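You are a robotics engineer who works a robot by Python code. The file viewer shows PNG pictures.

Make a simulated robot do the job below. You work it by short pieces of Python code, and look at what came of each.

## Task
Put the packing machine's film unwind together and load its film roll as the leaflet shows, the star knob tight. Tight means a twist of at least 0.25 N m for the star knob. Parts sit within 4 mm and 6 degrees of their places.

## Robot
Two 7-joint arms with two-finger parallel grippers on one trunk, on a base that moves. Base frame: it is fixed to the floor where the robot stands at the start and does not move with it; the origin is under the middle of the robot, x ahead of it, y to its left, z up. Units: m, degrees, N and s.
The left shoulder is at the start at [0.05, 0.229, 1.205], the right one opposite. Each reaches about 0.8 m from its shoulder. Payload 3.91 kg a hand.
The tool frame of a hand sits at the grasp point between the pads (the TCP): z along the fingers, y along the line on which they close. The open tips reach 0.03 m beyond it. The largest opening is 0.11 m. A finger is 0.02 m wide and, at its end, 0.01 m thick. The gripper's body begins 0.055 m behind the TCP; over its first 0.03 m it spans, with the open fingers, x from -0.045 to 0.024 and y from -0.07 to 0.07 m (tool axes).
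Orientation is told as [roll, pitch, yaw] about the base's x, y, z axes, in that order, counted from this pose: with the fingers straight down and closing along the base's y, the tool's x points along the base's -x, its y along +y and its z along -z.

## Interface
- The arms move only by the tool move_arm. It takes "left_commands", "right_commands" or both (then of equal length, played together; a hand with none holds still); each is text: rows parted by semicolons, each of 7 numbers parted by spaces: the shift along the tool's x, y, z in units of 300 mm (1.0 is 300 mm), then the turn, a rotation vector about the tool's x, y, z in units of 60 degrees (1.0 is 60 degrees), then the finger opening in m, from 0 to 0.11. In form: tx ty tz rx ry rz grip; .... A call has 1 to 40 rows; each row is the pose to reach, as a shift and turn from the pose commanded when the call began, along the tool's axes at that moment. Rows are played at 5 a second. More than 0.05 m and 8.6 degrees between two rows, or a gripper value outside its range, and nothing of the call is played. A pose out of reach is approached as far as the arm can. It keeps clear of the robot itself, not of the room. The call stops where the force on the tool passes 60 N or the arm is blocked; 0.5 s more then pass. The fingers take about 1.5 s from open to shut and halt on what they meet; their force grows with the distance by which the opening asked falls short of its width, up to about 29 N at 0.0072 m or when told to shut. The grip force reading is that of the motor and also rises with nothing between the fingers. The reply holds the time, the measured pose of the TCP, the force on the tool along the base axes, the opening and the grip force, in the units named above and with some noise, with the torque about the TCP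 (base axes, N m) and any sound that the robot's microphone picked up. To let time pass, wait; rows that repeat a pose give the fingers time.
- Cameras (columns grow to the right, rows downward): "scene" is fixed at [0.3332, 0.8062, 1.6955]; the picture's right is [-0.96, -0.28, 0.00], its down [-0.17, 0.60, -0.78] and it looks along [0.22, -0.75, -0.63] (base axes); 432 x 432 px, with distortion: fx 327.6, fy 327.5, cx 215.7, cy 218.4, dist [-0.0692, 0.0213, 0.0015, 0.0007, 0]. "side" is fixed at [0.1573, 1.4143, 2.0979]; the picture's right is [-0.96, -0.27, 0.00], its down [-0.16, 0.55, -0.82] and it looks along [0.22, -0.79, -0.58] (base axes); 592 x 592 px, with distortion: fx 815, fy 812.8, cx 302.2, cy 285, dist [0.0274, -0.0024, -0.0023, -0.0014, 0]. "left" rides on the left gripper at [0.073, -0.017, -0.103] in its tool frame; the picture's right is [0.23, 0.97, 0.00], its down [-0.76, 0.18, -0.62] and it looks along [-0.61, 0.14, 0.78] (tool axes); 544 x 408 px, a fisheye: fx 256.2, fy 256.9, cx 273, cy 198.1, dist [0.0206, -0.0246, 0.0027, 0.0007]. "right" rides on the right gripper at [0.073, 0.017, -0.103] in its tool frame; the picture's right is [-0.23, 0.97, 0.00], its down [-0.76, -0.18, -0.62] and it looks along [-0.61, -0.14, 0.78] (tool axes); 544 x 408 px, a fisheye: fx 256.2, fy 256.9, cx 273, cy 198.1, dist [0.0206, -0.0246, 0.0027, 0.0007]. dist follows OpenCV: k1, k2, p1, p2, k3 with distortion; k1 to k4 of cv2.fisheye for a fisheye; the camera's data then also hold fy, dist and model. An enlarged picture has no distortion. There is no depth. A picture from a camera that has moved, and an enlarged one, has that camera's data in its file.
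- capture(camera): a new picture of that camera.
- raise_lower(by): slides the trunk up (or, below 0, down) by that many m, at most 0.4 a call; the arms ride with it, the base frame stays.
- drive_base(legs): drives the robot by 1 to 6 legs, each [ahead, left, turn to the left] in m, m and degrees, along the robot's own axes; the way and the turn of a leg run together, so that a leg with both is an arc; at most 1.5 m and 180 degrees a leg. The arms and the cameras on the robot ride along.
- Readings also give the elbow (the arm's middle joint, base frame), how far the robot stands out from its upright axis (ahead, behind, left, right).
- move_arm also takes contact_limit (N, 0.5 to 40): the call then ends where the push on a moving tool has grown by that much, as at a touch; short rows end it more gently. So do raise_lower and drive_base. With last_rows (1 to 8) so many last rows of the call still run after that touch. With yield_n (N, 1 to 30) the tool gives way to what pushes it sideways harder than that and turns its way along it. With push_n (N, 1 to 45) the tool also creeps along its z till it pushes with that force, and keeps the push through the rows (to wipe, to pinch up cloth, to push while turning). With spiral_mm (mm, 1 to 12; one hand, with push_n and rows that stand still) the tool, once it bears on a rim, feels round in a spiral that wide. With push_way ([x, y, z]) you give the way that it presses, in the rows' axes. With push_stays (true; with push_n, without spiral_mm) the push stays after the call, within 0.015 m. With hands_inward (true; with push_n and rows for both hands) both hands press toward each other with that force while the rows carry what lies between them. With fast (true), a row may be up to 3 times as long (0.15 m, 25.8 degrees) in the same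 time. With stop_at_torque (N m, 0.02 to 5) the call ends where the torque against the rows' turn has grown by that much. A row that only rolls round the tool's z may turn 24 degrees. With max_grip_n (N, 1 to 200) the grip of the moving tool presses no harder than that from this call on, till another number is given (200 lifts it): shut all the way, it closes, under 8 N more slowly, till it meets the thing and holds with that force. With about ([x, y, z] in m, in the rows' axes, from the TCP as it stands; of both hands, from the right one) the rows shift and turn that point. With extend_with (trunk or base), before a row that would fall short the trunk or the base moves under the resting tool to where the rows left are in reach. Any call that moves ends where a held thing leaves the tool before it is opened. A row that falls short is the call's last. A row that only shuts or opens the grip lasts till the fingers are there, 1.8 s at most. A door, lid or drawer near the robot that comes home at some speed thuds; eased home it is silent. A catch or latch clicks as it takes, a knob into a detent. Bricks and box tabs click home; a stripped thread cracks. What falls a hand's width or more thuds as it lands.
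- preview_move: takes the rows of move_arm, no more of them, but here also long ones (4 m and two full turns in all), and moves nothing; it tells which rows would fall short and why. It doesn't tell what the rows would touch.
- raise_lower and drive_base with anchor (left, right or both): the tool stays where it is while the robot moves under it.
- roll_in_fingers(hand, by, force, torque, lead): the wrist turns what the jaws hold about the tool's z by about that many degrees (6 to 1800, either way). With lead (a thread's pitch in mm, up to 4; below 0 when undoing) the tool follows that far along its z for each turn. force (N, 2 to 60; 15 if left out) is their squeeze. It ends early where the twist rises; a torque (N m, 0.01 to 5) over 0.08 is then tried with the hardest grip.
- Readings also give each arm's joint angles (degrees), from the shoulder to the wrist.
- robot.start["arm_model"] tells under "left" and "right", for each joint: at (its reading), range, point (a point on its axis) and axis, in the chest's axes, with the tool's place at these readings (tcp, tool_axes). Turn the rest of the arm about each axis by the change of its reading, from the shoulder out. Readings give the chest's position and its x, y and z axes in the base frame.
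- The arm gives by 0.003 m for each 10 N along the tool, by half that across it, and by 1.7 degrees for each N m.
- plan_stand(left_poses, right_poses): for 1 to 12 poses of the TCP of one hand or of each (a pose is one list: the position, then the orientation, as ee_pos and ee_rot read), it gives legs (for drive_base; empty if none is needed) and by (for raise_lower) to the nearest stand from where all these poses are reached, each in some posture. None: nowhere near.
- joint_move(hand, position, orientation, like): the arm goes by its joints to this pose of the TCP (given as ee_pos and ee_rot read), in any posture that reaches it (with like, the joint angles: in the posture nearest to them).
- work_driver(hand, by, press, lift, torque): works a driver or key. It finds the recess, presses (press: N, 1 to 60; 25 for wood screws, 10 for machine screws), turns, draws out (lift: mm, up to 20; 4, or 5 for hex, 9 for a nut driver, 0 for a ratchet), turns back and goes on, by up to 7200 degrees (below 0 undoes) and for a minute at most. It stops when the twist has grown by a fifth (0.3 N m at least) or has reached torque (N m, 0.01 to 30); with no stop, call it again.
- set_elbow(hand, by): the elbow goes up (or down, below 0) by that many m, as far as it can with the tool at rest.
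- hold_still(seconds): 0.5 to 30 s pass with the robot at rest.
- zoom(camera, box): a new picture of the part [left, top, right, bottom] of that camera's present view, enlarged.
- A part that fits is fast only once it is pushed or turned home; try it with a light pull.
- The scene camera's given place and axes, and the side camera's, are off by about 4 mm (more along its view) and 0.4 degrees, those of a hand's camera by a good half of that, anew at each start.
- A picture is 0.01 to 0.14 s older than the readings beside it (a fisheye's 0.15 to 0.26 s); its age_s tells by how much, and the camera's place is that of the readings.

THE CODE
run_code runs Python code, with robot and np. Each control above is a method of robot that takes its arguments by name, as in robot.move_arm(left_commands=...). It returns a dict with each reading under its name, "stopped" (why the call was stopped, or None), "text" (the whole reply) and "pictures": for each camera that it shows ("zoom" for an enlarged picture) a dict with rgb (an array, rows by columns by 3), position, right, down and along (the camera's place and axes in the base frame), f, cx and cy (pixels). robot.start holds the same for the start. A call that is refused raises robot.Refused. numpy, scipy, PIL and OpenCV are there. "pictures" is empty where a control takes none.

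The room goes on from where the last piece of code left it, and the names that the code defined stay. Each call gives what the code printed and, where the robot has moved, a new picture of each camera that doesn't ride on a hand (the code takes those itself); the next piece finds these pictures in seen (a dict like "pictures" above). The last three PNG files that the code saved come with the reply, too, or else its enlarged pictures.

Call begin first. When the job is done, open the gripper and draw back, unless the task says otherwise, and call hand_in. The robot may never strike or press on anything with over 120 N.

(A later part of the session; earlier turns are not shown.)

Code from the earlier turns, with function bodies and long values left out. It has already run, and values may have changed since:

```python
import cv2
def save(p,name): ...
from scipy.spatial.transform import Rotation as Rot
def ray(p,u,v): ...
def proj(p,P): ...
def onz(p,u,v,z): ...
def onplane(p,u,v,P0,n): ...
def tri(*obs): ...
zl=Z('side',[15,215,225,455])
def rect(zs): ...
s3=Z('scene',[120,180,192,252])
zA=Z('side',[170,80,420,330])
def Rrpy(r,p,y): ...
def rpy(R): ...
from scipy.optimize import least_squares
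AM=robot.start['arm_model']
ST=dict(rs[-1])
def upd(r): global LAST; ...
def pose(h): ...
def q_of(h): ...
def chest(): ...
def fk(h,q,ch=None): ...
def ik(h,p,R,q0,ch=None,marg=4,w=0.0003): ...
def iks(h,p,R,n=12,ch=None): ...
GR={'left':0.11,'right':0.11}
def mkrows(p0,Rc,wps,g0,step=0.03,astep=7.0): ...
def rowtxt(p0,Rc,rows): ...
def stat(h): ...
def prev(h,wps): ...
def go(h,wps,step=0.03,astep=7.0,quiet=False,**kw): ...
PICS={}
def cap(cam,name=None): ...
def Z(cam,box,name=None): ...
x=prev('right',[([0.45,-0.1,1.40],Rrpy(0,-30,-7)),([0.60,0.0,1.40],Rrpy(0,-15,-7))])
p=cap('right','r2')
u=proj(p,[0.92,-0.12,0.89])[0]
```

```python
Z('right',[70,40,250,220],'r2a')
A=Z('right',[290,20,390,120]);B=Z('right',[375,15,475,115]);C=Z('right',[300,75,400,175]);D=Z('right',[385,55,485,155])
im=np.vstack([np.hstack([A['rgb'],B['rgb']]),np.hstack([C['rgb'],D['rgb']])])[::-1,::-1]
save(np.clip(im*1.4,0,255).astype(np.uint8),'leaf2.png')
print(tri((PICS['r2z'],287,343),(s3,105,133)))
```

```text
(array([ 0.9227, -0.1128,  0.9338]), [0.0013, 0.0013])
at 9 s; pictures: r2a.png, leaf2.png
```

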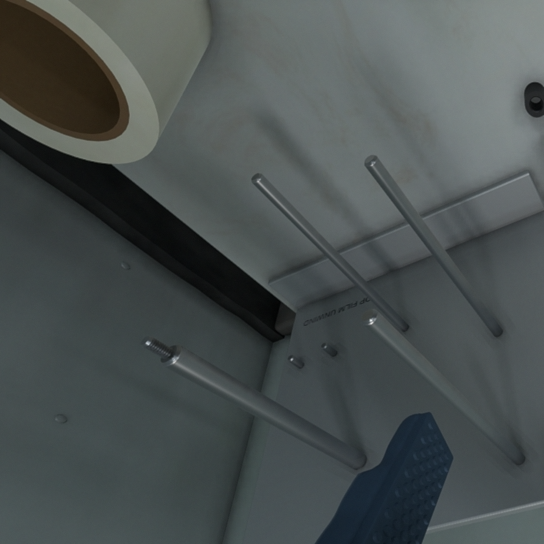

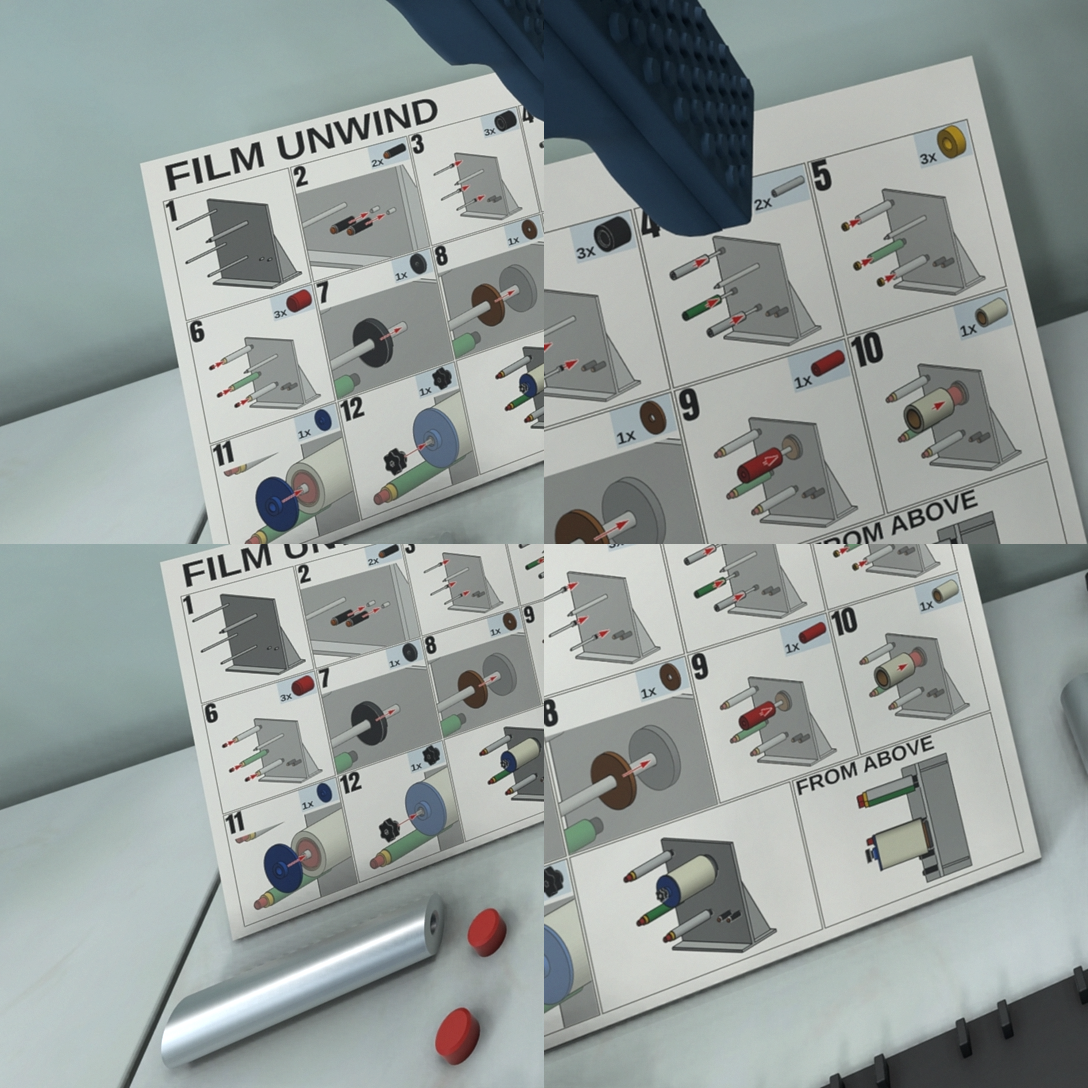

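```python
r1z=PICS['r1z'];r2a=PICS['r2a']
F={'Ltip':[(r1z,195,105),(r2a,257,179),(zA,395,373)],'Mtip':[(r1z,396,128),(r2a,371,161),(zA,349,385)],'Ttip':[(r2a,371,317),(zA,343,242)],
'Stip':[(r1z,163,343),(r2a,148,344),(zA,423,204)],'Lroot':[(r1z,230,257),(r2a,404,327),(zA,223,334)],'Mroot':[(r1z,361,279),(r2a,497,332),(zA,167,344)],
'Troot':[(r1z,419,433),(r2a,518,459),(zA,150,204)],'Sroot':[(r1z,214,421),(r2a,358,459),(zA,237,168)],'s1':[(r1z,131,271),(r2a,326,347),(zA,277,291)],'s2':[(r1z,84,283),(r2a,292,358),(zA,296,269)]}
for k,v in F.items(): print(k,tri(*v), tri(*v[:2]))
for h in('left','right'):
    P,R,pts=fk(h,q_of(h));print(P-pose(h)[0],rpy(R)-ST[h+'_ee_rot'])
```

```text
Ltip (array([ 0.5502, -0.2719,  1.02  ]), [0.0018, 0.0047, 0.0038]) (array([ 0.5556, -0.2739,  1.0123]), [0.0001, 0.0001])
Mtip (array([ 0.567 , -0.146 ,  1.0782]), [0.0022, 0.0046, 0.0037]) (array([ 0.5723, -0.1459,  1.0716]), [0.0003, 0.0003])
Ttip (array([ 0.5624, -0.1091,  1.2597]), [0.0002, 0.0002]) (array([ 0.5624, -0.1091,  1.2597]), [0.0002, 0.0002])
Stip (array([ 0.5373, -0.3167,  1.196 ]), [0.0022, 0.0048, 0.0054]) (array([ 0.5424, -0.3185,  1.1913]), [0.0002, 0.0002])
Lroot (array([ 0.7471, -0.2972,  1.0203]), [0.002, 0.0038, 0.0034]) (array([ 0.7526, -0.299 ,  1.0142]), [0.0012, 0.0012])
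Mroot (array([ 0.7644, -0.1715,  1.0778]), [0.0021, 0.0031, 0.003]) (array([ 0.7695, -0.1718,  1.0728]), [0.0005, 0.0005])
Troot (array([ 0.7673, -0.1522,  1.245 ]), [0.0017, 0.0027, 0.0035]) (array([ 0.7707, -0.152 ,  1.2423]), [0.0006, 0.0006])
Sroot (array([ 0.7416, -0.342 ,  1.1959]), [0.0013, 0.0052, 0.0054]) (array([ 0.7451, -0.3427,  1.1919]), [0.0022, 0.0022])
s1 (array([ 0.7185, -0.4011,  1.021 ]), [0.003, 0.0049, 0.0045]) (array([ 0.7271, -0.4059,  1.012 ]), [0.0001, 0.0001])
s2 (array([ 0.7111, -0.4539,  1.0216]), [0.0023, 0.0051, 0.0049]) (array([ 0.7184, -0.4588,  1.0131]), [0.0012, 0.0012])
[ 0.0004 -0.0008 -0.0006] [-0.1168 -0.1096  0.0522]
[ 0.0008 -0.0002 -0.0007] [ 0.0366  0.0028 -0.0064]
at 9 s; pictures: none, as the robot has not moved
```

```python
z=Z('side',[270,30,420,180])
def draw(p,segs,name,col=(255,255,0),im=None):
    im=p['rgb'].copy() if im is None else im
    for s in segs:
        uv=proj(p,np.array(s))
        if len(uv)==1: cv2.circle(im,tuple(int(round(x*16)) for x in uv[0]),3*16,col,1,cv2.LINE_AA,4)
        else: cv2.polylines(im,[np.round(uv*16).astype(np.int32)],False,col,1,cv2.LINE_AA,4)
    if name: save(im,name+'.png')
    return im
def toolgrid(h):
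    P,R=pose(h);segs=[]
    for zz in(0.03,0,-0.05,-0.1,-0.15,-0.2): segs.append([P+R@[x,0,zz] for x in(-0.05,0.1)])
    for x in(-0.05,0,0.05,0.1): segs.append([P+R@[x,0,zz] for zz in(0.03,-0.2)])
    return segs
draw(z,toolgrid('right'),'g1')
z=Z('scene',[190,0,320,130]);draw(z,toolgrid('right'),'g2')
z=Z('side',[360,140,530,310]);draw(z,toolgrid('left'),'g3')
```

```text
at 9 s; pictures: g1.png, g2.png, g3.png
```

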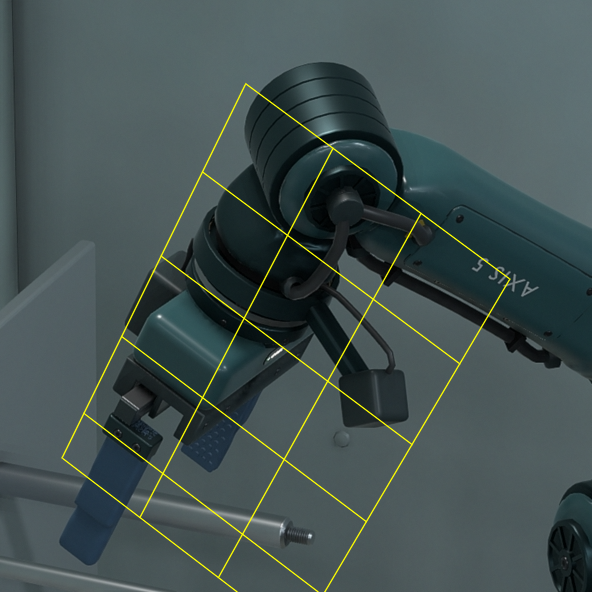

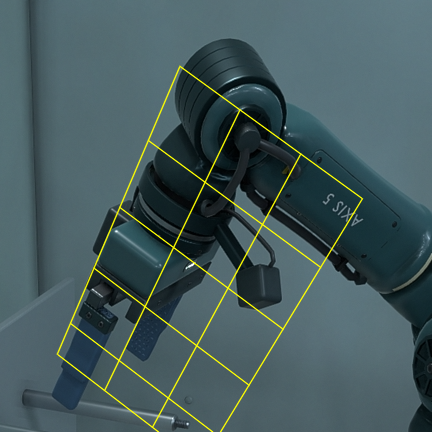

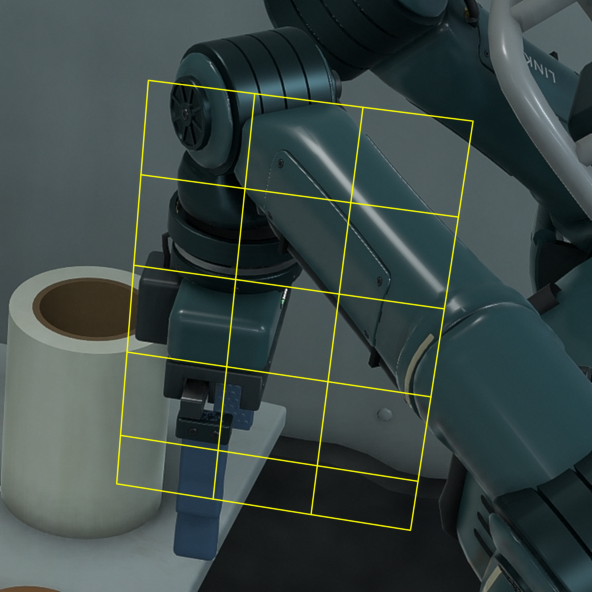

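```python
r2=PICS['r2'];r1=PICS['r1'];r2z=PICS['r2z']
yaw0=-7.35;n=np.array([np.cos(np.radians(yaw0)),np.sin(np.radians(yaw0)),0]);lt=np.array([-n[1],n[0],0]);up=np.array([0,0,1.])
O=np.array([0.7526,-0.299,0.0])
def sf(P): P=np.array(P)-O; return np.stack([P@n,P@lt,P@up],-1)
def fs(a,b,c): return O+a*n+b*lt+c*up
for k,(u,v) in {'TL':(484,475),'TR':(84,536),'BL':(390,122),'BR':(52,208)}.items(): print(k,sf(onplane(r1z,u,v,O,n)))
print('base FL',sf(tri((r1z,398,78),(r2z,182,113),(zA,186,532))[0]), 'base BL',sf(onz(r2z,261,283,0.90)))
for k,v in F.items(): print(k,sf(tri(*v[:2])[0]))
LC=[tri((zl,59,275),(r2,479,129)),tri((zl,363,18),(r2,326,162)),tri((zl,523,282),(r2,293,48)),tri((zl,272,573),(r2,440,23))]
for x in LC: print(x,sf(x[0]))
print('roll top',tri((zA,507,352),(r2,75,49),(r1,220,14)))
print('roller',tri((r2z,235,45),(r1z,462,43)),sf(tri((r2z,235,45),(r1z,462,43))[0]))
print('knob',sf([0.9227,-0.1128,0.9338]))
```

```text
TL [-0.      0.1953  1.2919]
TR [-0.     -0.1969  1.2881]
BL [-0.      0.1943  0.9004]
BR [-0.     -0.1976  0.8997]
base FL [-0.0514  0.1957  0.8998] base BL [0.1032 0.2005 0.9   ]
Ltip [-0.1986 -0.0004  1.0123]
Mtip [-0.1984  0.1287  1.0716]
Ttip [-0.2129  0.164   1.2597]
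Stip [-0.206  -0.0462  1.1913]
Lroot [-0.0001  0.      1.0142]
Mroot [0.0005 0.1283 1.0728]
Troot [-0.0009  0.1481  1.2423]
Sroot [-0.0018 -0.0443  1.1919]
s1 [-0.0116 -0.1093  1.012 ]
s2 [-0.0135 -0.1629  1.0131]
(array([0.99  , 0.3962, 1.15  ]), [0.0008, 0.0008]) [0.1465 0.7199 1.15  ]
(array([ 0.9224, -0.0096,  1.1536]), [0.0034, 0.0034]) [0.1314 0.3087 1.1536]
(array([0.7767, 0.0121, 0.8984]), [0.0001, 0.0001]) [-0.0159  0.3117  0.8984]
(array([0.8394, 0.4182, 0.8932]), [0.0009, 0.0009]) [-0.0057  0.7224  0.8932]
roll top (array([ 0.4334, -0.3   ,  1.046 ]), [0.005, 0.005, 0.0027])
roller (array([ 0.7107, -0.0433,  0.8989]), [0.0003, 0.0003]) [-0.0743  0.2482  0.8989]
knob [0.1449 0.2064 0.9338]
at 9 s; pictures: none, as the robot has not moved
```

```python
TZ=0.891
def sd_box(P,c,hs,Rb=None):
    Q=P-c
    if Rb is not None: Q=Q@Rb
    d=np.abs(Q)-hs
    return np.linalg.norm(np.maximum(d,0),axis=1)+np.minimum(d.max(1),0)
def sd_cyl(P,a,b,r):
    a=np.array(a);b=np.array(b);L=np.linalg.norm(b-a);u=(b-a)/L;t=(P-a)@u
    d=np.stack([np.linalg.norm(P-a-np.outer(t,u),axis=1)-r,np.abs(t-L/2)-L/2],1)
    return np.linalg.norm(np.maximum(d,0),axis=1)+np.minimum(d.max(1),0)
RS=np.stack([n,lt,up],1)
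PIN={'L':(0,1.013),'M':(0.1285,1.072),'T':(0.148,1.2425),'S':(-0.0455,1.1915),'s1':(-0.1093,1.012),'s2':(-0.163,1.013)}
OBS={}
def sbox(a0,a1,b0,b1,z0,z1): return ('box',fs((a0+a1)/2,(b0+b1)/2,(z0+z1)/2),np.array([a1-a0,b1-b0,z1-z0])/2,RS)
OBS['table']=sbox(-0.435,0.2,-0.22,2.0,TZ-0.04,TZ)
OBS['plate']=sbox(0,0.012,-0.198,0.197,0.89,1.292)
OBS['sbase']=sbox(-0.052,0.104,-0.198,0.198,0.89,0.901)
OBS['guss1']=sbox(0,0.1,0.155,0.175,0.89,1.0);OBS['guss2']=sbox(0,0.06,0.155,0.175,1.0,1.17)
for k in 'LMT': OBS['pin'+k]=('cyl',fs(-0.2,*PIN[k]),fs(0,*PIN[k]),0.006)
OBS['pinS']=('cyl',fs(-0.207,*PIN['S']),fs(0,*PIN['S']),0.01)
for k in('s1','s2'): OBS['pin'+k]=('cyl',fs(-0.014,*PIN[k]),fs(0,*PIN[k]),0.005)
ld=np.array([0.15,0,0.262]);ld/=np.linalg.norm(ld)
OBS['leaf']=('box',fs(0.066,0.516,1.022),np.array([0.153,0.208,0.004]),RS@np.stack([ld,[0,1,0],np.cross(ld,[0,1,0])],1))
OBS['leafback']=sbox(0.07,0.2,0.33,0.7,0.89,1.02)
def vcyl(x,y,r,hh): return ('cyl',np.array([x,y,TZ]),np.array([x,y,TZ+hh]),r)
OBS['film']=vcyl(0.433,-0.30,0.055,0.155);OBS['mand']=vcyl(0.466,0.143,0.034,0.157)
OBS['sensA']=vcyl(0.5555,0.109,0.011,0.053);OBS['sensB']=vcyl(0.434,0.2895,0.011,0.053)
def sdo(o,P): return sd_box(P,*o[1:]) if o[0]=='box' else sd_cyl(P,*o[1:])
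def hand_pts(h,g):
    s=1 if h=='right' else -1;out=[]
    for zz in np.arange(0.027,-0.056,-0.009):
        for x in(-0.007,0,0.007):
            for sg in(-1,1):
                out.append((x,sg*(g/2+0.003),zz,0.003,0));out.append((x,sg*(g/2+(0.007 if zz>0.005 else 0.012)),zz,0.003,0))
    for zz in(-0.06,-0.075,-0.09,-0.105):
        for y in np.linspace(-0.065,0.065,11):
            for x in(-0.019,0,0.019): out.append((x,y,zz,0.005,1))
            if abs(y)<0.04: out.append((-0.04,y,zz,0.005,1))
    for zz in(-0.12,-0.14,-0.16): out.append((0,0,zz,0.038,2))
    out.append((0,0,-0.19,0.055,2))
    out+= [(0.081,s*0.019,-0.113,0.022,3),(0.05,s*0.012,-0.125,0.012,3),(0.06,s*0.012,-0.14,0.012,3)]
    return np.array(out)
NAMES=['finger','body','wrist','cam','fore','upper']
def clear(h,P,R,q=None,g=0.11,skip=(),ch=None,nofing=False):
    H=hand_pts(h,g)
    if nofing: H=H[H[:,4]>0]
    X=P+H[:,:3]@R.T;rad=H[:,3];tag=H[:,4]
    if q is not None:
        pts=fk(h,q,ch)[2];s=np.linspace(0,1,12)[:,None]
        X=np.vstack([X,pts[3]+(pts[5]-pts[3])*s,pts[1]+(pts[3]-pts[1])*s]);rad=np.r_[rad,np.linspace(0.062,0.043,12),[0.062]*12];tag=np.r_[tag,[4]*12,[5]*12]
    res=[]
    for k,o in OBS.items():
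        if k in skip: continue
        d=sdo(o,X)-rad;i=d.argmin();res.append((round(float(d[i]),3),k,NAMES[int(tag[i])]))
    return sorted(res)
def chk(h,wps,skip=(),g=None,show=True,start=None,nofing=False):
    if isinstance(wps,tuple): wps=[wps]
    p0,Rc,q=(*pose(h),q_of(h)) if start is None else start
    rows=mkrows(p0,Rc,wps,GR[h] if g is None else g,0.02,6);worst={};emax=0;mm=999
    rg=np.array(AM[h]['range'])
    for i,(P,R,gg) in enumerate(rows):
        q,e,ea,pts=ik(h,P,R,q,w=0.003);emax=max(emax,e+ea*0.002);mm=min(mm,(q-rg[:,0]).min(),(rg[:,1]-q).min())
        for d,k,t in clear(h,P,R,q,gg,skip,nofing=nofing)[:3]:
            if k not in worst or d<worst[k][0]: worst[k]=(d,k,t,i)
    w=sorted(worst.values())[:3]
    if show: print('chk',w,'ikerr %.4f'%emax,'limit margin %.0f'%mm,'q',q.round(0),'n',len(rows))
    return w[0][0],emax,q
LCEN=fs(0.066,0.516,1.022)
def aimpose(P,target,roll,h='right'):
    # tool pose at TCP P, with camera axis toward target
    s=1 if h=='right' else -1
    al=np.array([-0.607,-0.141*s,0.782]);cp=np.array([0.073,0.017*s,-0.103])
    R=Rrpy(0,0,0)
    for i in range(4):
        d=target-(P+R@cp);d/=np.linalg.norm(d)
        yaw=np.degrees(np.arctan2(d[1],d[0]));pit=np.degrees(np.arccos(-d[2]))
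        R=Rrpy(0,-(pit-38),yaw)
        R=Rot.align_vectors([d],[R@al])[0].as_matrix()@R
        R=Rot.from_rotvec(d*np.radians(roll)).as_matrix()@R
    return R
CV=[([0.45,-0.05,1.30],0,0,0),([0.50,-0.02,1.18],0,0,0.1),([0.45,0.0,1.2],50,0,0),([0.48,-0.03,1.22],100,0,0),([0.50,0.0,1.25],150,0,0),([0.50,0.02,1.2],60,0.05,0),([0.55,0.03,1.15],0,0,0.05),([0.52,0.0,1.25],-30,0,0)]
st=None
for P,ro,dy,dz in CV:
    R=aimpose(np.array(P),LCEN+[0,dy,dz],ro);print(P,rpy(R).round(0))
    d,e,q=chk('right',[(P,R)],start=st);st=(np.array(P),R,q)
```

```text
[0.45, -0.05, 1.3] [  4. -23.  36.]
chk [(0.083, 'pinT', 'finger', 8), (0.21, 'pinM', 'finger', 8), (0.228, 'pinS', 'finger', 8)] ikerr 0.0000 limit margin 12 q [ 122.   28.  -82.   90.  -69.   90. -148.] n 9
[0.5, -0.02, 1.18] [  2. -44.  37.]
chk [(0.059, 'pinT', 'body', 6), (0.113, 'pinM', 'finger', 6), (0.127, 'mand', 'finger', 6)] ikerr 0.0000 limit margin 25 q [ 108.   34.  -90.  109. -101.   60. -136.] n 7
[0.45, 0.0, 1.2] [ 53. -19. -10.]
chk [(0.062, 'pinT', 'body', 0), (0.114, 'pinM', 'finger', 0), (0.132, 'mand', 'finger', 0)] ikerr 0.0000 limit margin 30 q [  99.   42.  -80.  114.  -86.   46. -103.] n 9
[0.48, -0.03, 1.22] [ 84.  16. -25.]
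chk [(0.069, 'pinT', 'body', 8), (0.122, 'film', 'fore', 8), (0.123, 'pinS', 'wrist', 8)] ikerr 0.0000 limit margin 28 q [ 84.  51. -75. 116. -80.  17. -83.] n 9
[0.5, 0.0, 1.25] [108.  58. -34.]
chk [(0.03, 'film', 'fore', 6), (0.046, 'table', 'fore', 8), (0.068, 'pinT', 'body', 0)] ikerr 0.0001 limit margin 4 q [  41.   12.  -31.  123. -160.   48.  -12.] n 9
[0.5, 0.02, 1.2] [ 60. -12.  -9.]
chk [(0.024, 'film', 'fore', 2), (0.053, 'table', 'fore', 0), (0.059, 'pinT', 'body', 15)] ikerr 0.0000 limit margin 9 q [  78.   31.  -58.  100.  -86.   57. -114.] n 16
[0.55, 0.03, 1.15] [  2. -40.  34.]
chk [(0.049, 'pinT', 'body', 5), (0.079, 'film', 'fore', 0), (0.088, 'mand', 'finger', 9)] ikerr 0.0000 limit margin 31 q [  93.   20.  -77.   92. -109.   71. -141.] n 10
[0.52, 0.0, 1.25] [-22. -15.  58.]
chk [(0.067, 'pinT', 'body', 0), (0.099, 'mand', 'finger', 0), (0.133, 'pinS', 'fore', 0)] ikerr 0.0000 limit margin 4 q [ 112.   11.  -79.   79.  -96.   98. -168.] n 6
at 9 s; pictures: none, as the robot has not moved
```

```python
def camnow(h): return cap(h)
def zoomat(cam,P,size,name=None,base=None):
    base=base if base is not None else (cap(cam))
    u,v=proj(base,P)[0];Hh,Ww=base['rgb'].shape[:2]
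    u=np.clip(u,size/2,Ww-size/2-1);v=np.clip(v,size/2,Hh-size/2-1)
    return Z(cam,[u-size/2,v-size/2,u+size/2,v+size/2],name)
CAL={'right':[],'left':[]}
def calshot(h):
    upd(robot.hold_still(seconds=0.6));b=cap(h)
    uv=proj(b,np.array([x[0] for x in LC]));sz=min(400,max(np.ptp(uv[:,0]),np.ptp(uv[:,1]))*1.0)
    z=zoomat(h,LCEN,sz,base=b);z['q']=q_of(h);z['base']=b;CAL[h].append(z);return z
calshot('right')
CV=[([0.45,-0.05,1.33],0,0,0),([0.49,-0.01,1.18],0,0,0.1),([0.45,0.0,1.2],50,0,0),([0.46,-0.02,1.25],100,0,0),([0.50,0.03,1.2],60,0.05,0),([0.55,0.04,1.15],0,0,0.05),([0.50,0.02,1.25],-20,0,0)]
for P,ro,dy,dz in CV:
    R=aimpose(np.array(P),LCEN+[0,dy,dz],ro)
    d,e,q=chk('right',[(P,R)])
    if d<0.04: print('skip');continue
    go('right',(P,R));calshot('right')
def montage(ims,name,cols=4,s=400):
    ims=[cv2.resize(i['rgb'] if isinstance(i,dict) else i,(s,s),interpolation=cv2.INTER_AREA) for i in ims]
    while len(ims)%cols: ims.append(np.zeros_like(ims[0]))
    save(np.vstack([np.hstack(ims[i:i+cols]) for i in range(0,len(ims),cols)]),name+'.png')
montage(CAL['right'],'m',4,320)
```

```text
chk [(0.096, 'pinT', 'finger', 8), (0.237, 'pinM', 'finger', 8), (0.239, 'pinS', 'finger', 8)] ikerr 0.0000 limit margin 11 q [ 124.   25.  -81.   83.  -66.   96. -151.] n 9
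  >> right joints allow a turn about the tool's z of: [350.0, -20.0]
right pos [0.452, -0.0499, 1.333] rot [4.2, -20.1, 36.0] F [1.1, -0.6, -0.2] M [-0.03, 0.0, 0.02] gap 0.1102 gf 0.1 q [125.1, 24.3, -81.9, 81.6, -65.5, 95.4, -151.7] elb [0.2873, -0.3407, 1.3746] chz 1.2039
chk [(0.067, 'pinT', 'finger', 4), (0.121, 'pinM', 'finger', 8), (0.122, 'mand', 'finger', 8)] ikerr 0.0000 limit margin 22 q [ 110.   33.  -91.  111. -103.   61. -130.] n 9
  >> right joints allow a turn about the tool's z of: [340.0, -40.0]
right pos [0.4905, -0.008, 1.1765] rot [1.7, -44.3, 35.5] F [0.5, 0.3, -0.2] M [0.04, 0.01, -0.01] gap 0.1102 gf 0.2 q [110.6, 32.6, -93.3, 110.9, -102.8, 58.7, -129.5] elb [0.3039, -0.3802, 1.3015] chz 1.2039
chk [(0.076, 'pinT', 'body', 0), (0.122, 'pinM', 'finger', 0), (0.124, 'mand', 'finger', 0)] ikerr 0.0000 limit margin 30 q [ 101.   42.  -83.  114.  -85.   44. -103.] n 9
  >> right joints allow a turn about the tool's z of: [360.0, -70.0]
right pos [0.4508, -0.002, 1.203] rot [53.5, -18.9, -9.9] F [-0.4, -0.8, 0.4] M [0.04, 0.0, 0.0] gap 0.1102 gf 0.1 q [101.2, 42.4, -83.1, 114.7, -84.8, 44.3, -102.8] elb [0.2879, -0.4213, 1.255] chz 1.204
chk [(0.099, 'pinT', 'body', 8), (0.154, 'mand', 'finger', 0), (0.157, 'film', 'fore', 8)] ikerr 0.0000 limit margin 24 q [ 93.  51. -79. 120. -97.  19. -57.] n 9
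  >> right joints allow a turn about the tool's z of: [240.0, -190.0]
right pos [0.4591, -0.0179, 1.2481] rot [81.6, 18.0, -27.9] F [0.1, 0.1, 0.2] M [-0.02, 0.0, 0.0] gap 0.1102 gf 0.1 q [94.5, 51.4, -81.3, 120.2, -97.3, 17.9, -55.9] elb [0.2602, -0.4588, 1.2212] chz 1.2041
chk [(0.065, 'pinT', 'body', 6), (0.124, 'mand', 'finger', 6), (0.125, 'pinS', 'fore', 6)] ikerr 0.0000 limit margin 27 q [  94.   34.  -78.  100.  -76.   43. -114.] n 7
  >> right joints allow a turn about the tool's z of: [360.0, -60.0]
right pos [0.4998, 0.0305, 1.2001] rot [59.9, -11.9, -9.7] F [0.6, -0.5, -0.4] M [-0.01, -0.01, -0.01] gap 0.1102 gf 0.0 q [94.3, 34.5, -79.4, 99.6, -74.6, 42.2, -114.5] elb [0.3156, -0.3885, 1.227] chz 1.204
chk [(0.058, 'pinT', 'body', 4), (0.085, 'mand', 'finger', 9), (0.127, 'pinS', 'fore', 0)] ikerr 0.0000 limit margin 37 q [ 107.   18.  -96.   90.  -99.   58. -135.] n 10
  >> right joints allow a turn about the tool's z of: [340.0, -30.0]
right pos [0.5512, 0.0385, 1.1515] rot [2.4, -39.6, 32.4] F [-0.2, 0.8, 0.5] M [0.01, 0.0, -0.01] gap 0.1102 gf 0.1 q [106.9, 18.8, -95.4, 90.5, -99.2, 58.4, -135.2] elb [0.3373, -0.3102, 1.2921] chz 1.2074
chk [(0.078, 'pinT', 'body', 0), (0.097, 'mand', 'finger', 0), (0.145, 'pinM', 'finger', 0)] ikerr 0.0000 limit margin 17 q [ 121.   11.  -92.   80.  -81.   87. -155.] n 6
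  >> right joints allow a turn about the tool's z of: [350.0, -10.0]
right pos [0.4991, 0.0201, 1.2503] rot [-14.0, -19.4, 47.2] F [0.0, 0.2, -0.1] M [-0.05, 0.0, 0.06] gap 0.1102 gf 0.0 q [121.2, 10.8, -91.3, 80.2, -81.0, 87.5, -154.5] elb [0.3136, -0.2689, 1.3657] chz 1.2074
at 27 s; pictures: scene, side, m.png
```

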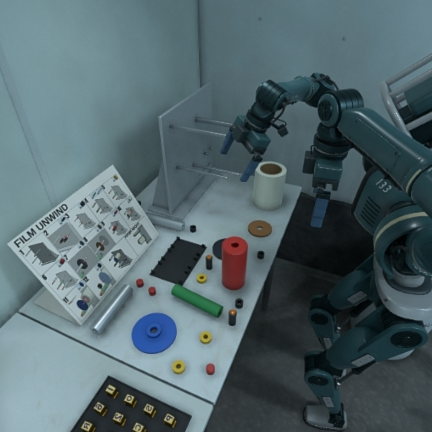

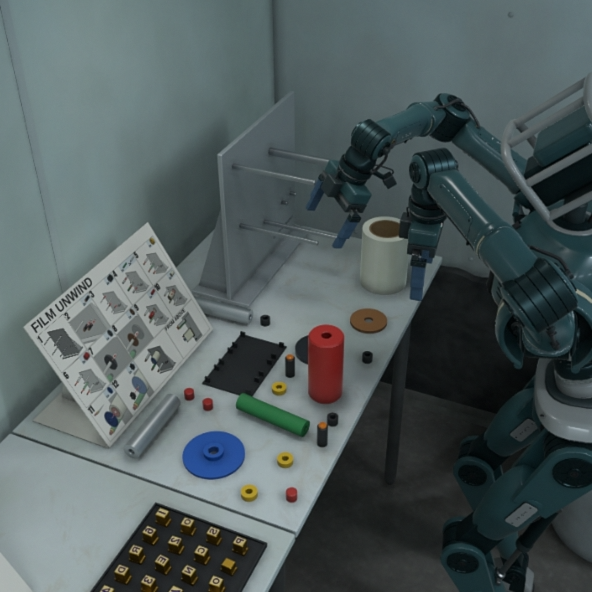

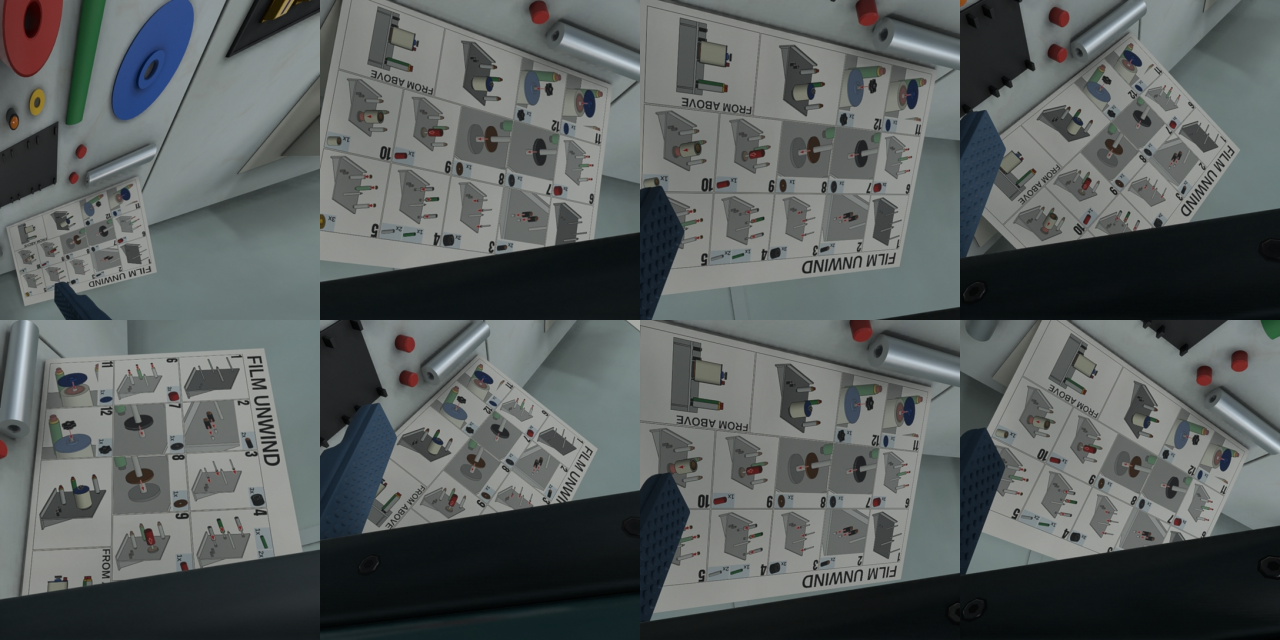

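```python
TPL=cv2.cvtColor(cv2.resize(rect([Z('side',[20,300,120,400]),Z('side',[35,280,135,380]),Z('side',[105,235,205,335]),Z('side',[75,340,175,440]),Z('side',[115,290,215,390])]),(800,565),interpolation=cv2.INTER_AREA),cv2.COLOR_RGB2GRAY)
C4=np.array([x[0] for x in LC])
def tpl3d(uv,par):
    A=par[:9].reshape(3,3);u=uv[:,0]/800;v=uv[:,1]/565
    return (np.outer(u,A[0])+np.outer(v,A[1])+A[2])/(1+par[9]*u+par[10]*v)[:,None]
par0=np.r_[C4[1]-C4[0],C4[3]-C4[0],C4[0],0,0]
KP=cv2.goodFeaturesToTrack(TPL,300,0.05,18).reshape(-1,2)
def nrm(im):
    im=im.astype(np.float32);m=cv2.GaussianBlur(im,(0,0),10);s=np.sqrt(cv2.GaussianBlur((im-m)**2,(0,0),10)+9)
    return np.clip(128+45*(im-m)/s,0,255).astype(np.uint8)
def match(p,par):
    g=cv2.cvtColor(p['rgb'],cv2.COLOR_RGB2GRAY)
    cor=np.float32([[0,0],[800,0],[800,565],[0,565]])
    Hm=cv2.getPerspectiveTransform(cor,proj(p,tpl3d(cor,par)).astype(np.float32))
    for it in range(3):
        w=cv2.warpPerspective(g,Hm,(800,565),flags=cv2.INTER_CUBIC|cv2.WARP_INVERSE_MAP)
        k2,st,err=cv2.calcOpticalFlowPyrLK(nrm(cv2.GaussianBlur(TPL,(0,0),0.8)),nrm(w),KP.astype(np.float32),None,winSize=(31,31),maxLevel=3 if it==0 else 1)
        uv=cv2.perspectiveTransform(k2.reshape(-1,1,2),Hm).reshape(-1,2)
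        ok=(st.ravel()==1)&(err.ravel()<22)&(uv.min(1)>15)&(uv.max(1)<g.shape[0]-15)
        Hm,m=cv2.findHomography(KP[ok],uv[ok],cv2.RANSAC,1.5 if it==0 else 0.7)
    idx=np.where(ok)[0][m.ravel()==1]
    return idx,uv[idx]
HE={'right':np.zeros(6),'left':np.zeros(6),'side':np.zeros(6),'scene':np.zeros(6)}
def corr(p,he=None):
    if p.get('corr'): return p
    he=HE[p['cam']] if he is None else he
    R=p.get('R',np.eye(3));q=dict(p);dR=Rot.from_rotvec(R@he[3:]).as_matrix()
    q['position']=p['position']+R@he[:3]
    M=np.stack([p['right'],p['down'],p['along']],1);U,_,Vt=np.linalg.svd(M);M=dR@U@Vt
    q['right'],q['down'],q['along']=M.T;q['corr']=True
    return q
for z in CAL['right']:
    z['m']=match(z,par0);print(len(z['m'][0]),end=' ')
def BA(views,cams,par):
    def res(x,split=False):
        out=[]
        for z in views:
            i=cams.index(z['cam']);out.append(((proj(corr(z,x[11+6*i:17+6*i]),tpl3d(KP[z['m'][0]],x[:11]))-z['m'][1])/z['f']*1000))
        if split: return out
        return np.r_[np.concatenate([o.ravel()/np.sqrt(len(o)) for o in out]),(x[11:].reshape(-1,6)/[.003,.003,.003,.005,.005,.005]).ravel()*0.3]
    s=least_squares(res,np.r_[par,np.concatenate([HE[c] for c in cams])],x_scale=0.001)
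    for o in res(s.x,True): print('mrad mean',o.mean(0).round(2),'sd',o.std(0).round(2))
    return s.x
x=BA(CAL['right'],['right'],par0);print(x[:11],x[11:14]*1000,np.degrees(x[14:17]))
```

```text
241 211 238 212 198 173 236 193 mrad mean [ 0.05 -0.28] sd [0.36 0.39]
mrad mean [0.04 1.95] sd [0.13 0.09]
mrad mean [ 0.54 -0.03] sd [0.44 0.45]
mrad mean [-0.69 -2.47] sd [0.32 0.26]
mrad mean [0.89 1.2 ] sd [0.16 0.23]
mrad mean [-0.35 -0.2 ] sd [0.17 0.27]
mrad mean [0.11 1.5 ] sd [0.22 0.14]
mrad mean [-0.59 -1.64] sd [0.32 0.18]
[-0.0545 -0.4131  0.0074 -0.1422  0.024  -0.2519  0.9886  0.3979  1.1475
  0.0082  0.0091] [ 3.9721 -4.0977 -2.096 ] [-0.0144 -0.0267  0.0455]
at 27 s; pictures: 087_zoom.png, 088_zoom.png, 089_zoom.png
```

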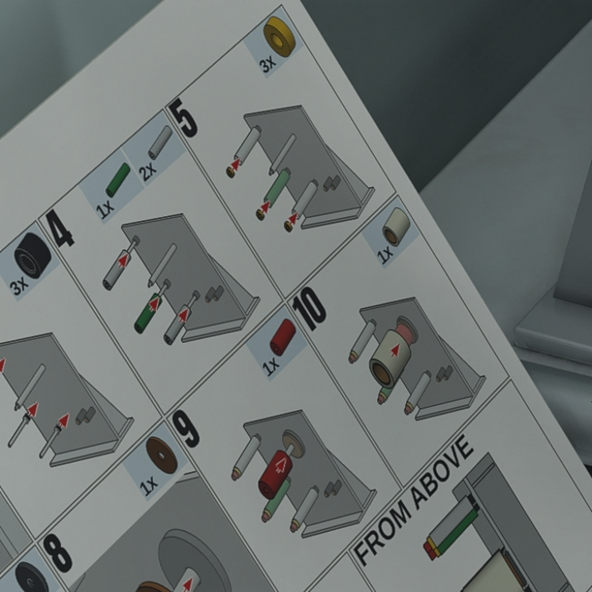

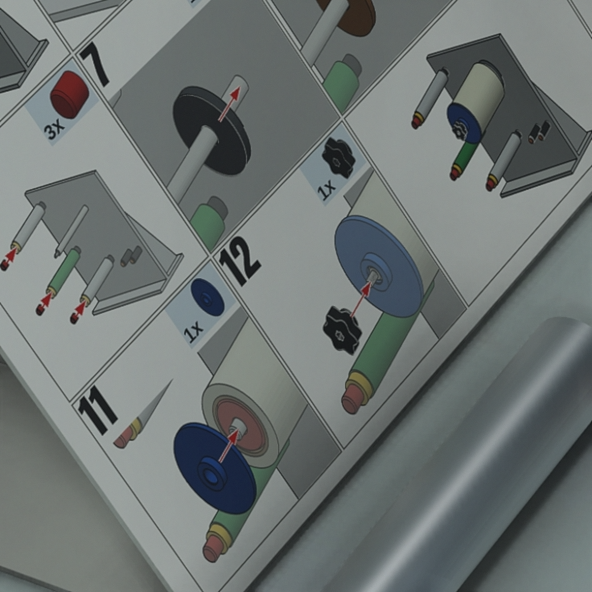

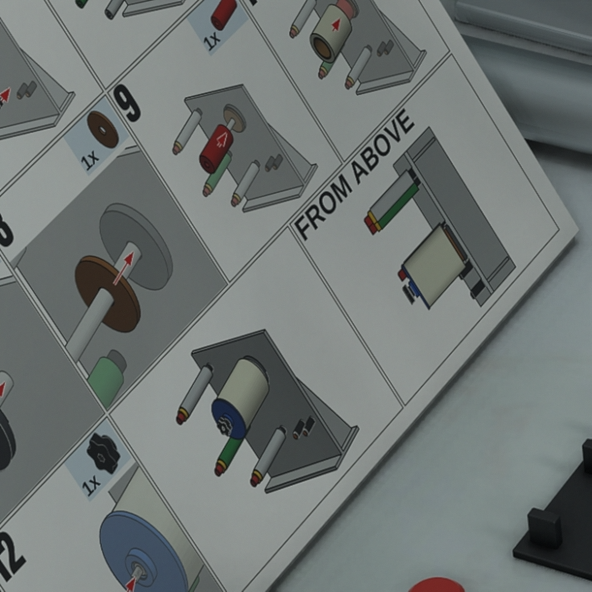

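```python
def grip(h,g,n=2,**kw):
    r=upd(robot.move_arm(**{h+'_commands':'; '.join(['0 0 0 0 0 0 %.5f'%g]*n)},**kw));GR[h]=g
    return r
def fingsegs(p,g):
    P,R=p['tcp'],p['R'];segs=[]
    for sg in(-1,1):
        y=sg*g/2
        segs.append([P+R@v for v in([-0.01,y,-0.02],[-0.01,y,0.03],[0.01,y,0.03],[0.01,y,-0.02])])
    return segs
FC=[]
for g in(0.06,0.02,0.0):
    grip('right',g,4);upd(robot.hold_still(seconds=0.5));stat('right')
    z=Z('right',[190,90,370,270]);z['g']=ST['right_finger_gap'];FC.append(z);draw(z,fingsegs(z,z['g']),'f%d'%len(FC))
```

```text
>> right joints allow a turn about the tool's z of: [350.0, -10.0]
right pos [0.4991, 0.0201, 1.2503] rot [-13.9, -19.6, 47.2] F [-1.0, -1.1, -0.5] M [0.04, 0.01, 0.0] gap 0.0603 gf 0.1 q [121.2, 10.8, -91.3, 80.3, -81.1, 87.5, -154.5] elb [0.3143, -0.2692, 1.3659] chz 1.2074
  >> right joints allow a turn about the tool's z of: [350.0, -10.0]
right pos [0.4991, 0.0201, 1.2503] rot [-13.9, -19.6, 47.2] F [-0.9, -0.1, 0.0] M [0.02, 0.01, -0.01] gap 0.02 gf 0.0 q [121.2, 10.8, -91.3, 80.3, -81.1, 87.5, -154.5] elb [0.3143, -0.2692, 1.3659] chz 1.2074
  >> right joints allow a turn about the tool's z of: [350.0, -10.0]
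right pos [0.4991, 0.0201, 1.2503] rot [-13.9, -19.6, 47.2] F [-0.4, -0.4, -0.5] M [0.02, -0.01, 0.05] gap 0.0 gf 21.3 q [121.2, 10.8, -91.3, 80.3, -81.1, 87.5, -154.5] elb [0.3143, -0.2692, 1.3659] chz 1.2074
at 33 s; pictures: scene, side, f1.png, f2.png, f3.png
```

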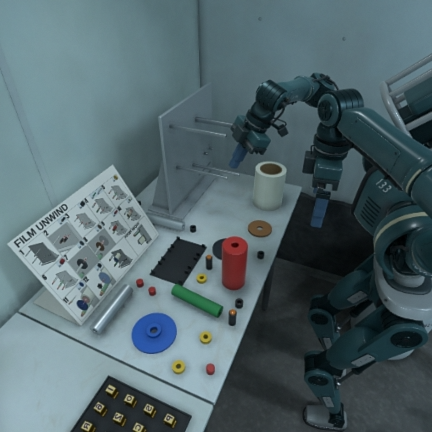

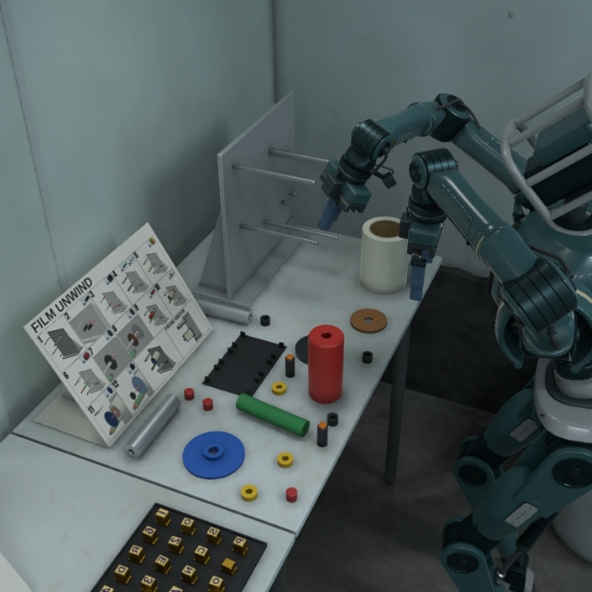

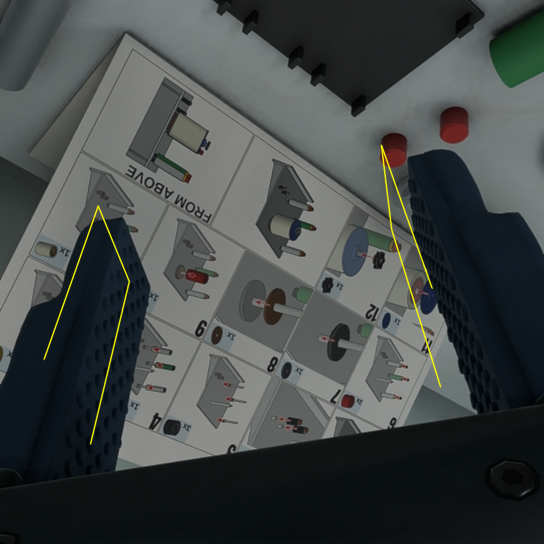

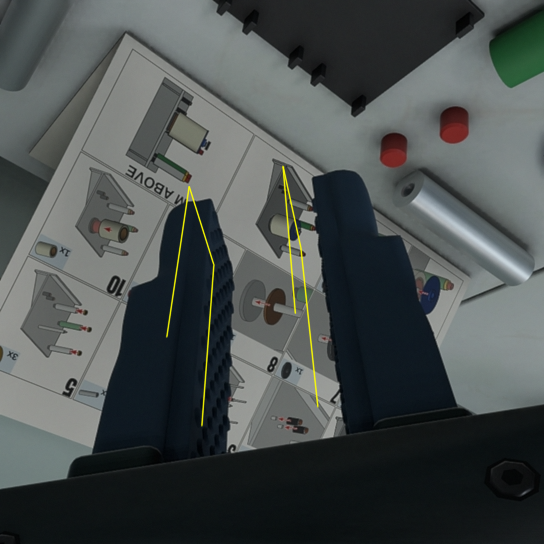

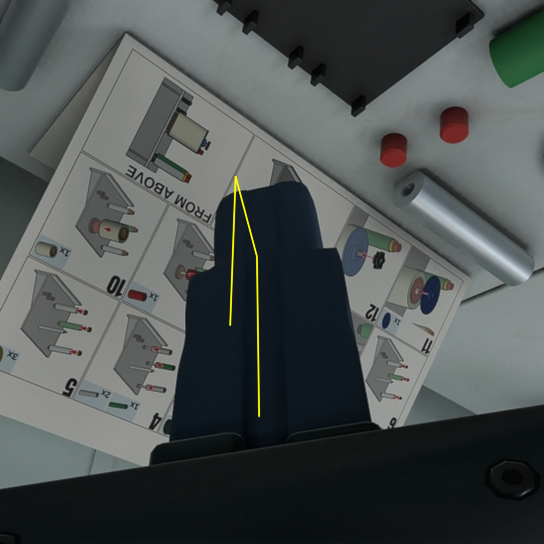

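```python
def bright(im,gam=0.55): return (255*(im/255.)**gam).astype(np.uint8)
def upz(p,k=2,box=None,gam=0.6):
    q=dict(p);im=p['rgb']
    x0,y0=(0,0) if box is None else box[:2]
    if box is not None: im=im[box[1]:box[3],box[0]:box[2]]
    q['rgb']=bright(cv2.resize(im,None,fx=k,fy=k,interpolation=cv2.INTER_CUBIC),gam)
    q['f']=p['f']*k;q['cx']=(p['cx']-x0+0.5)*k-0.5;q['cy']=(p['cy']-y0+0.5)*k-0.5
    if 'fy' in p:q['fy']=p['fy']*k
    return q
HE['right']=x[11:17].copy();parL=x[:11].copy()
ims=[]
for z in FC[:2]:
    u=upz(corr(z),3,(50,130,480,330),0.45);ims.append(draw(u,fingsegs(u,z['g']),None))
save(np.vstack(ims),'f1.png')
print({k:v for k,v in FC[0].items() if k in('f','cx','cy')})
```

```text
{'f': 698.2, 'cx': 248.6, 'cy': 330.6}
at 33 s; pictures: f1.png
```

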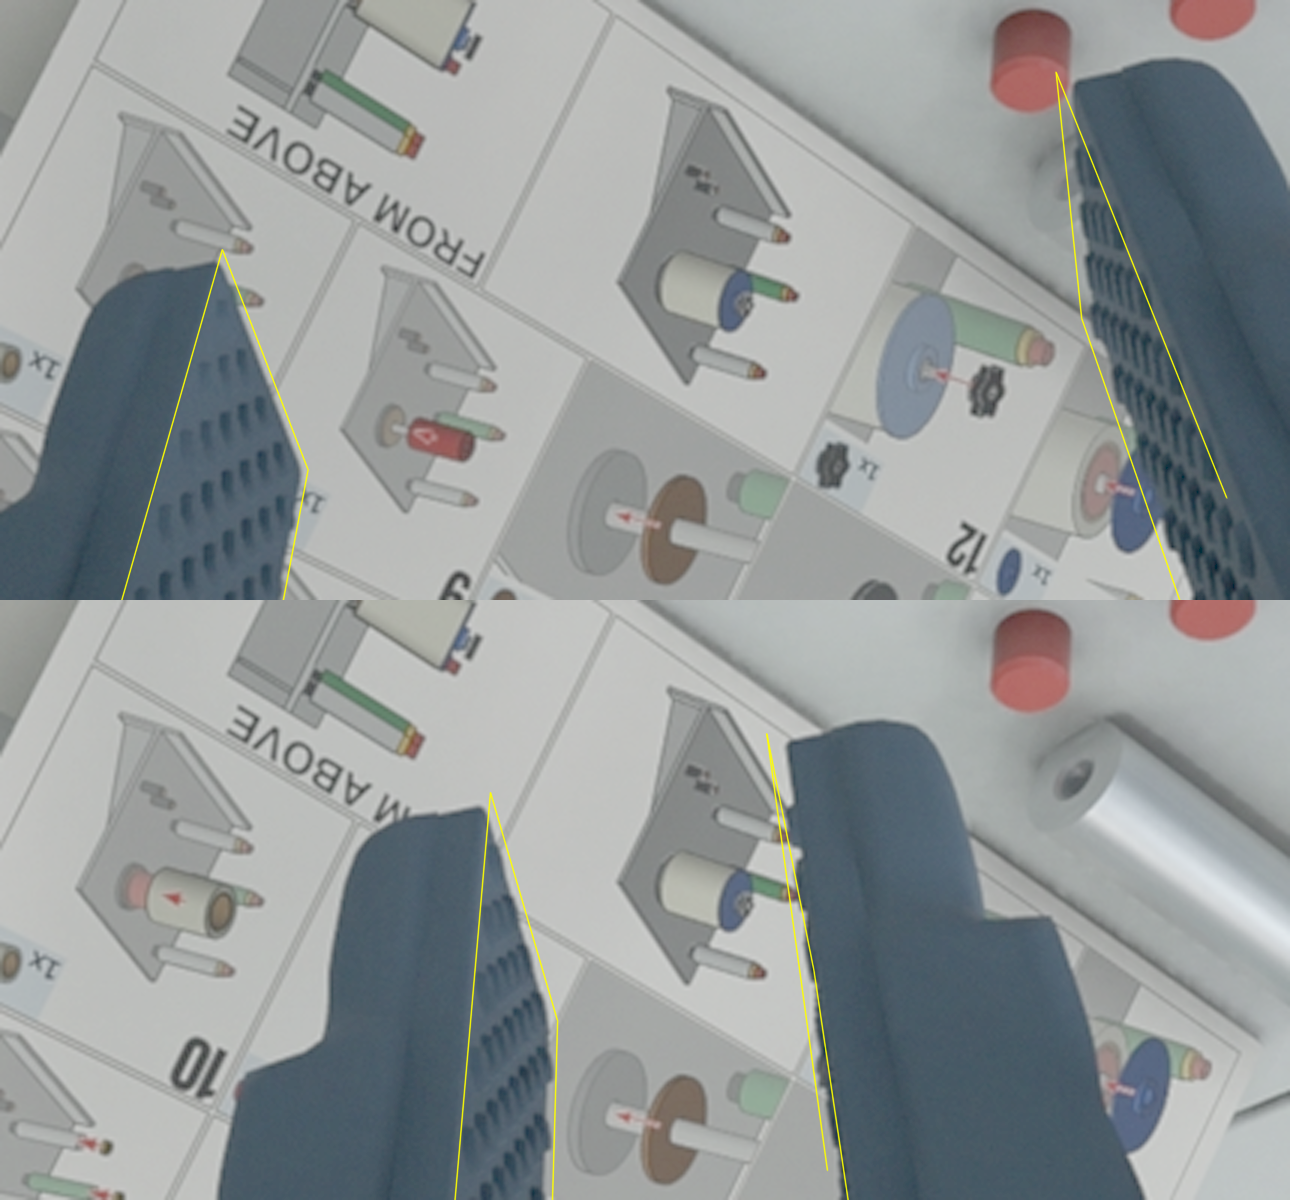

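```python
HE['right'][1]-=0.0005
for k in('r1','r2','r1z','r2a','r2z'): PICS[k]=corr(PICS[k])
r1,r2,r1z,r2a,r2z=[PICS[k] for k in('r1','r2','r1z','r2a','r2z')]
for a_,b_ in[((441,145),(59,419)),((440,358),(125,267))]:
    X=tri((zA,*a_),(r2a,*b_));print(X,sf(X[0]))
F={'Ltip':[(r1z,195,105),(r2a,257,179)],'Mtip':[(r1z,396,128),(r2a,371,161)],'Stip':[(r1z,163,343),(r2a,148,344)],'Lroot':[(r1z,230,257),(r2a,404,327)],'Mroot':[(r1z,361,279),(r2a,497,332)],
'Troot':[(r1z,419,433),(r2a,518,459)],'Sroot':[(r1z,214,421),(r2a,358,459)],'s1':[(r1z,131,271),(r2a,326,347)],'s2':[(r1z,84,283),(r2a,292,358)]}
for k,v in F.items(): print(k,sf(tri(*v)[0]),tri(*v)[1])
wp=[([0.42,-0.08,1.25],Rrpy(0,-15,10)),([0.42,-0.30,1.15],Rrpy(0,0,-7))]
d,e,q=chk('right',wp,g=0.11)
GR['right']=0.11
if d>0.04: go('right',wp)
upd(robot.hold_still(seconds=0.6));cap('right','a');Z('right',[150,20,400,270],'film1')
```

```text
(array([ 0.5712, -0.5837,  1.1395]), [0.0021, 0.0021]) [-0.1434 -0.3055  1.1395]
(array([ 0.6209, -0.8562,  0.6865]), [0.0022, 0.0022]) [-0.0594 -0.5695  0.6865]
Ltip [-0.2032 -0.0048  1.0118] [0.0, 0.0]
Mtip [-0.2028  0.1242  1.0709] [0.0005, 0.0005]
Stip [-0.2109 -0.0508  1.1908] [0.0003, 0.0003]
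Lroot [-0.0043 -0.0046  1.0135] [0.0012, 0.0012]
Mroot [-0.0034  0.1238  1.072 ] [0.0005, 0.0005]
Troot [-0.0046  0.1434  1.2417] [0.0005, 0.0005]
Sroot [-0.0061 -0.0491  1.1913] [0.002, 0.002]
s1 [-0.0162 -0.1139  1.0115] [0.0002, 0.0002]
s2 [-0.0182 -0.1674  1.0127] [0.0011, 0.0011]
chk [(0.074, 'film', 'finger', 19), (0.078, 'pinS', 'body', 19), (0.078, 'pinT', 'finger', 2)] ikerr 0.0000 limit margin 15 q [ 119.   62. -101.  106.  -73.  100. -129.] n 20
  >> right joints allow a turn about the tool's z of: [310.0, -40.0]
right pos [0.422, -0.3, 1.1514] rot [-0.1, 0.0, -6.7] F [-1.2, 0.2, 0.3] M [0.02, 0.02, -0.03] gap 0.1101 gf 0.1 q [118.1, 61.3, -100.2, 105.1, -73.3, 100.6, -129.1] elb [0.1974, -0.4901, 1.2809] chz 1.2057
at 37 s; pictures: scene, side, a.png, film1.png
```

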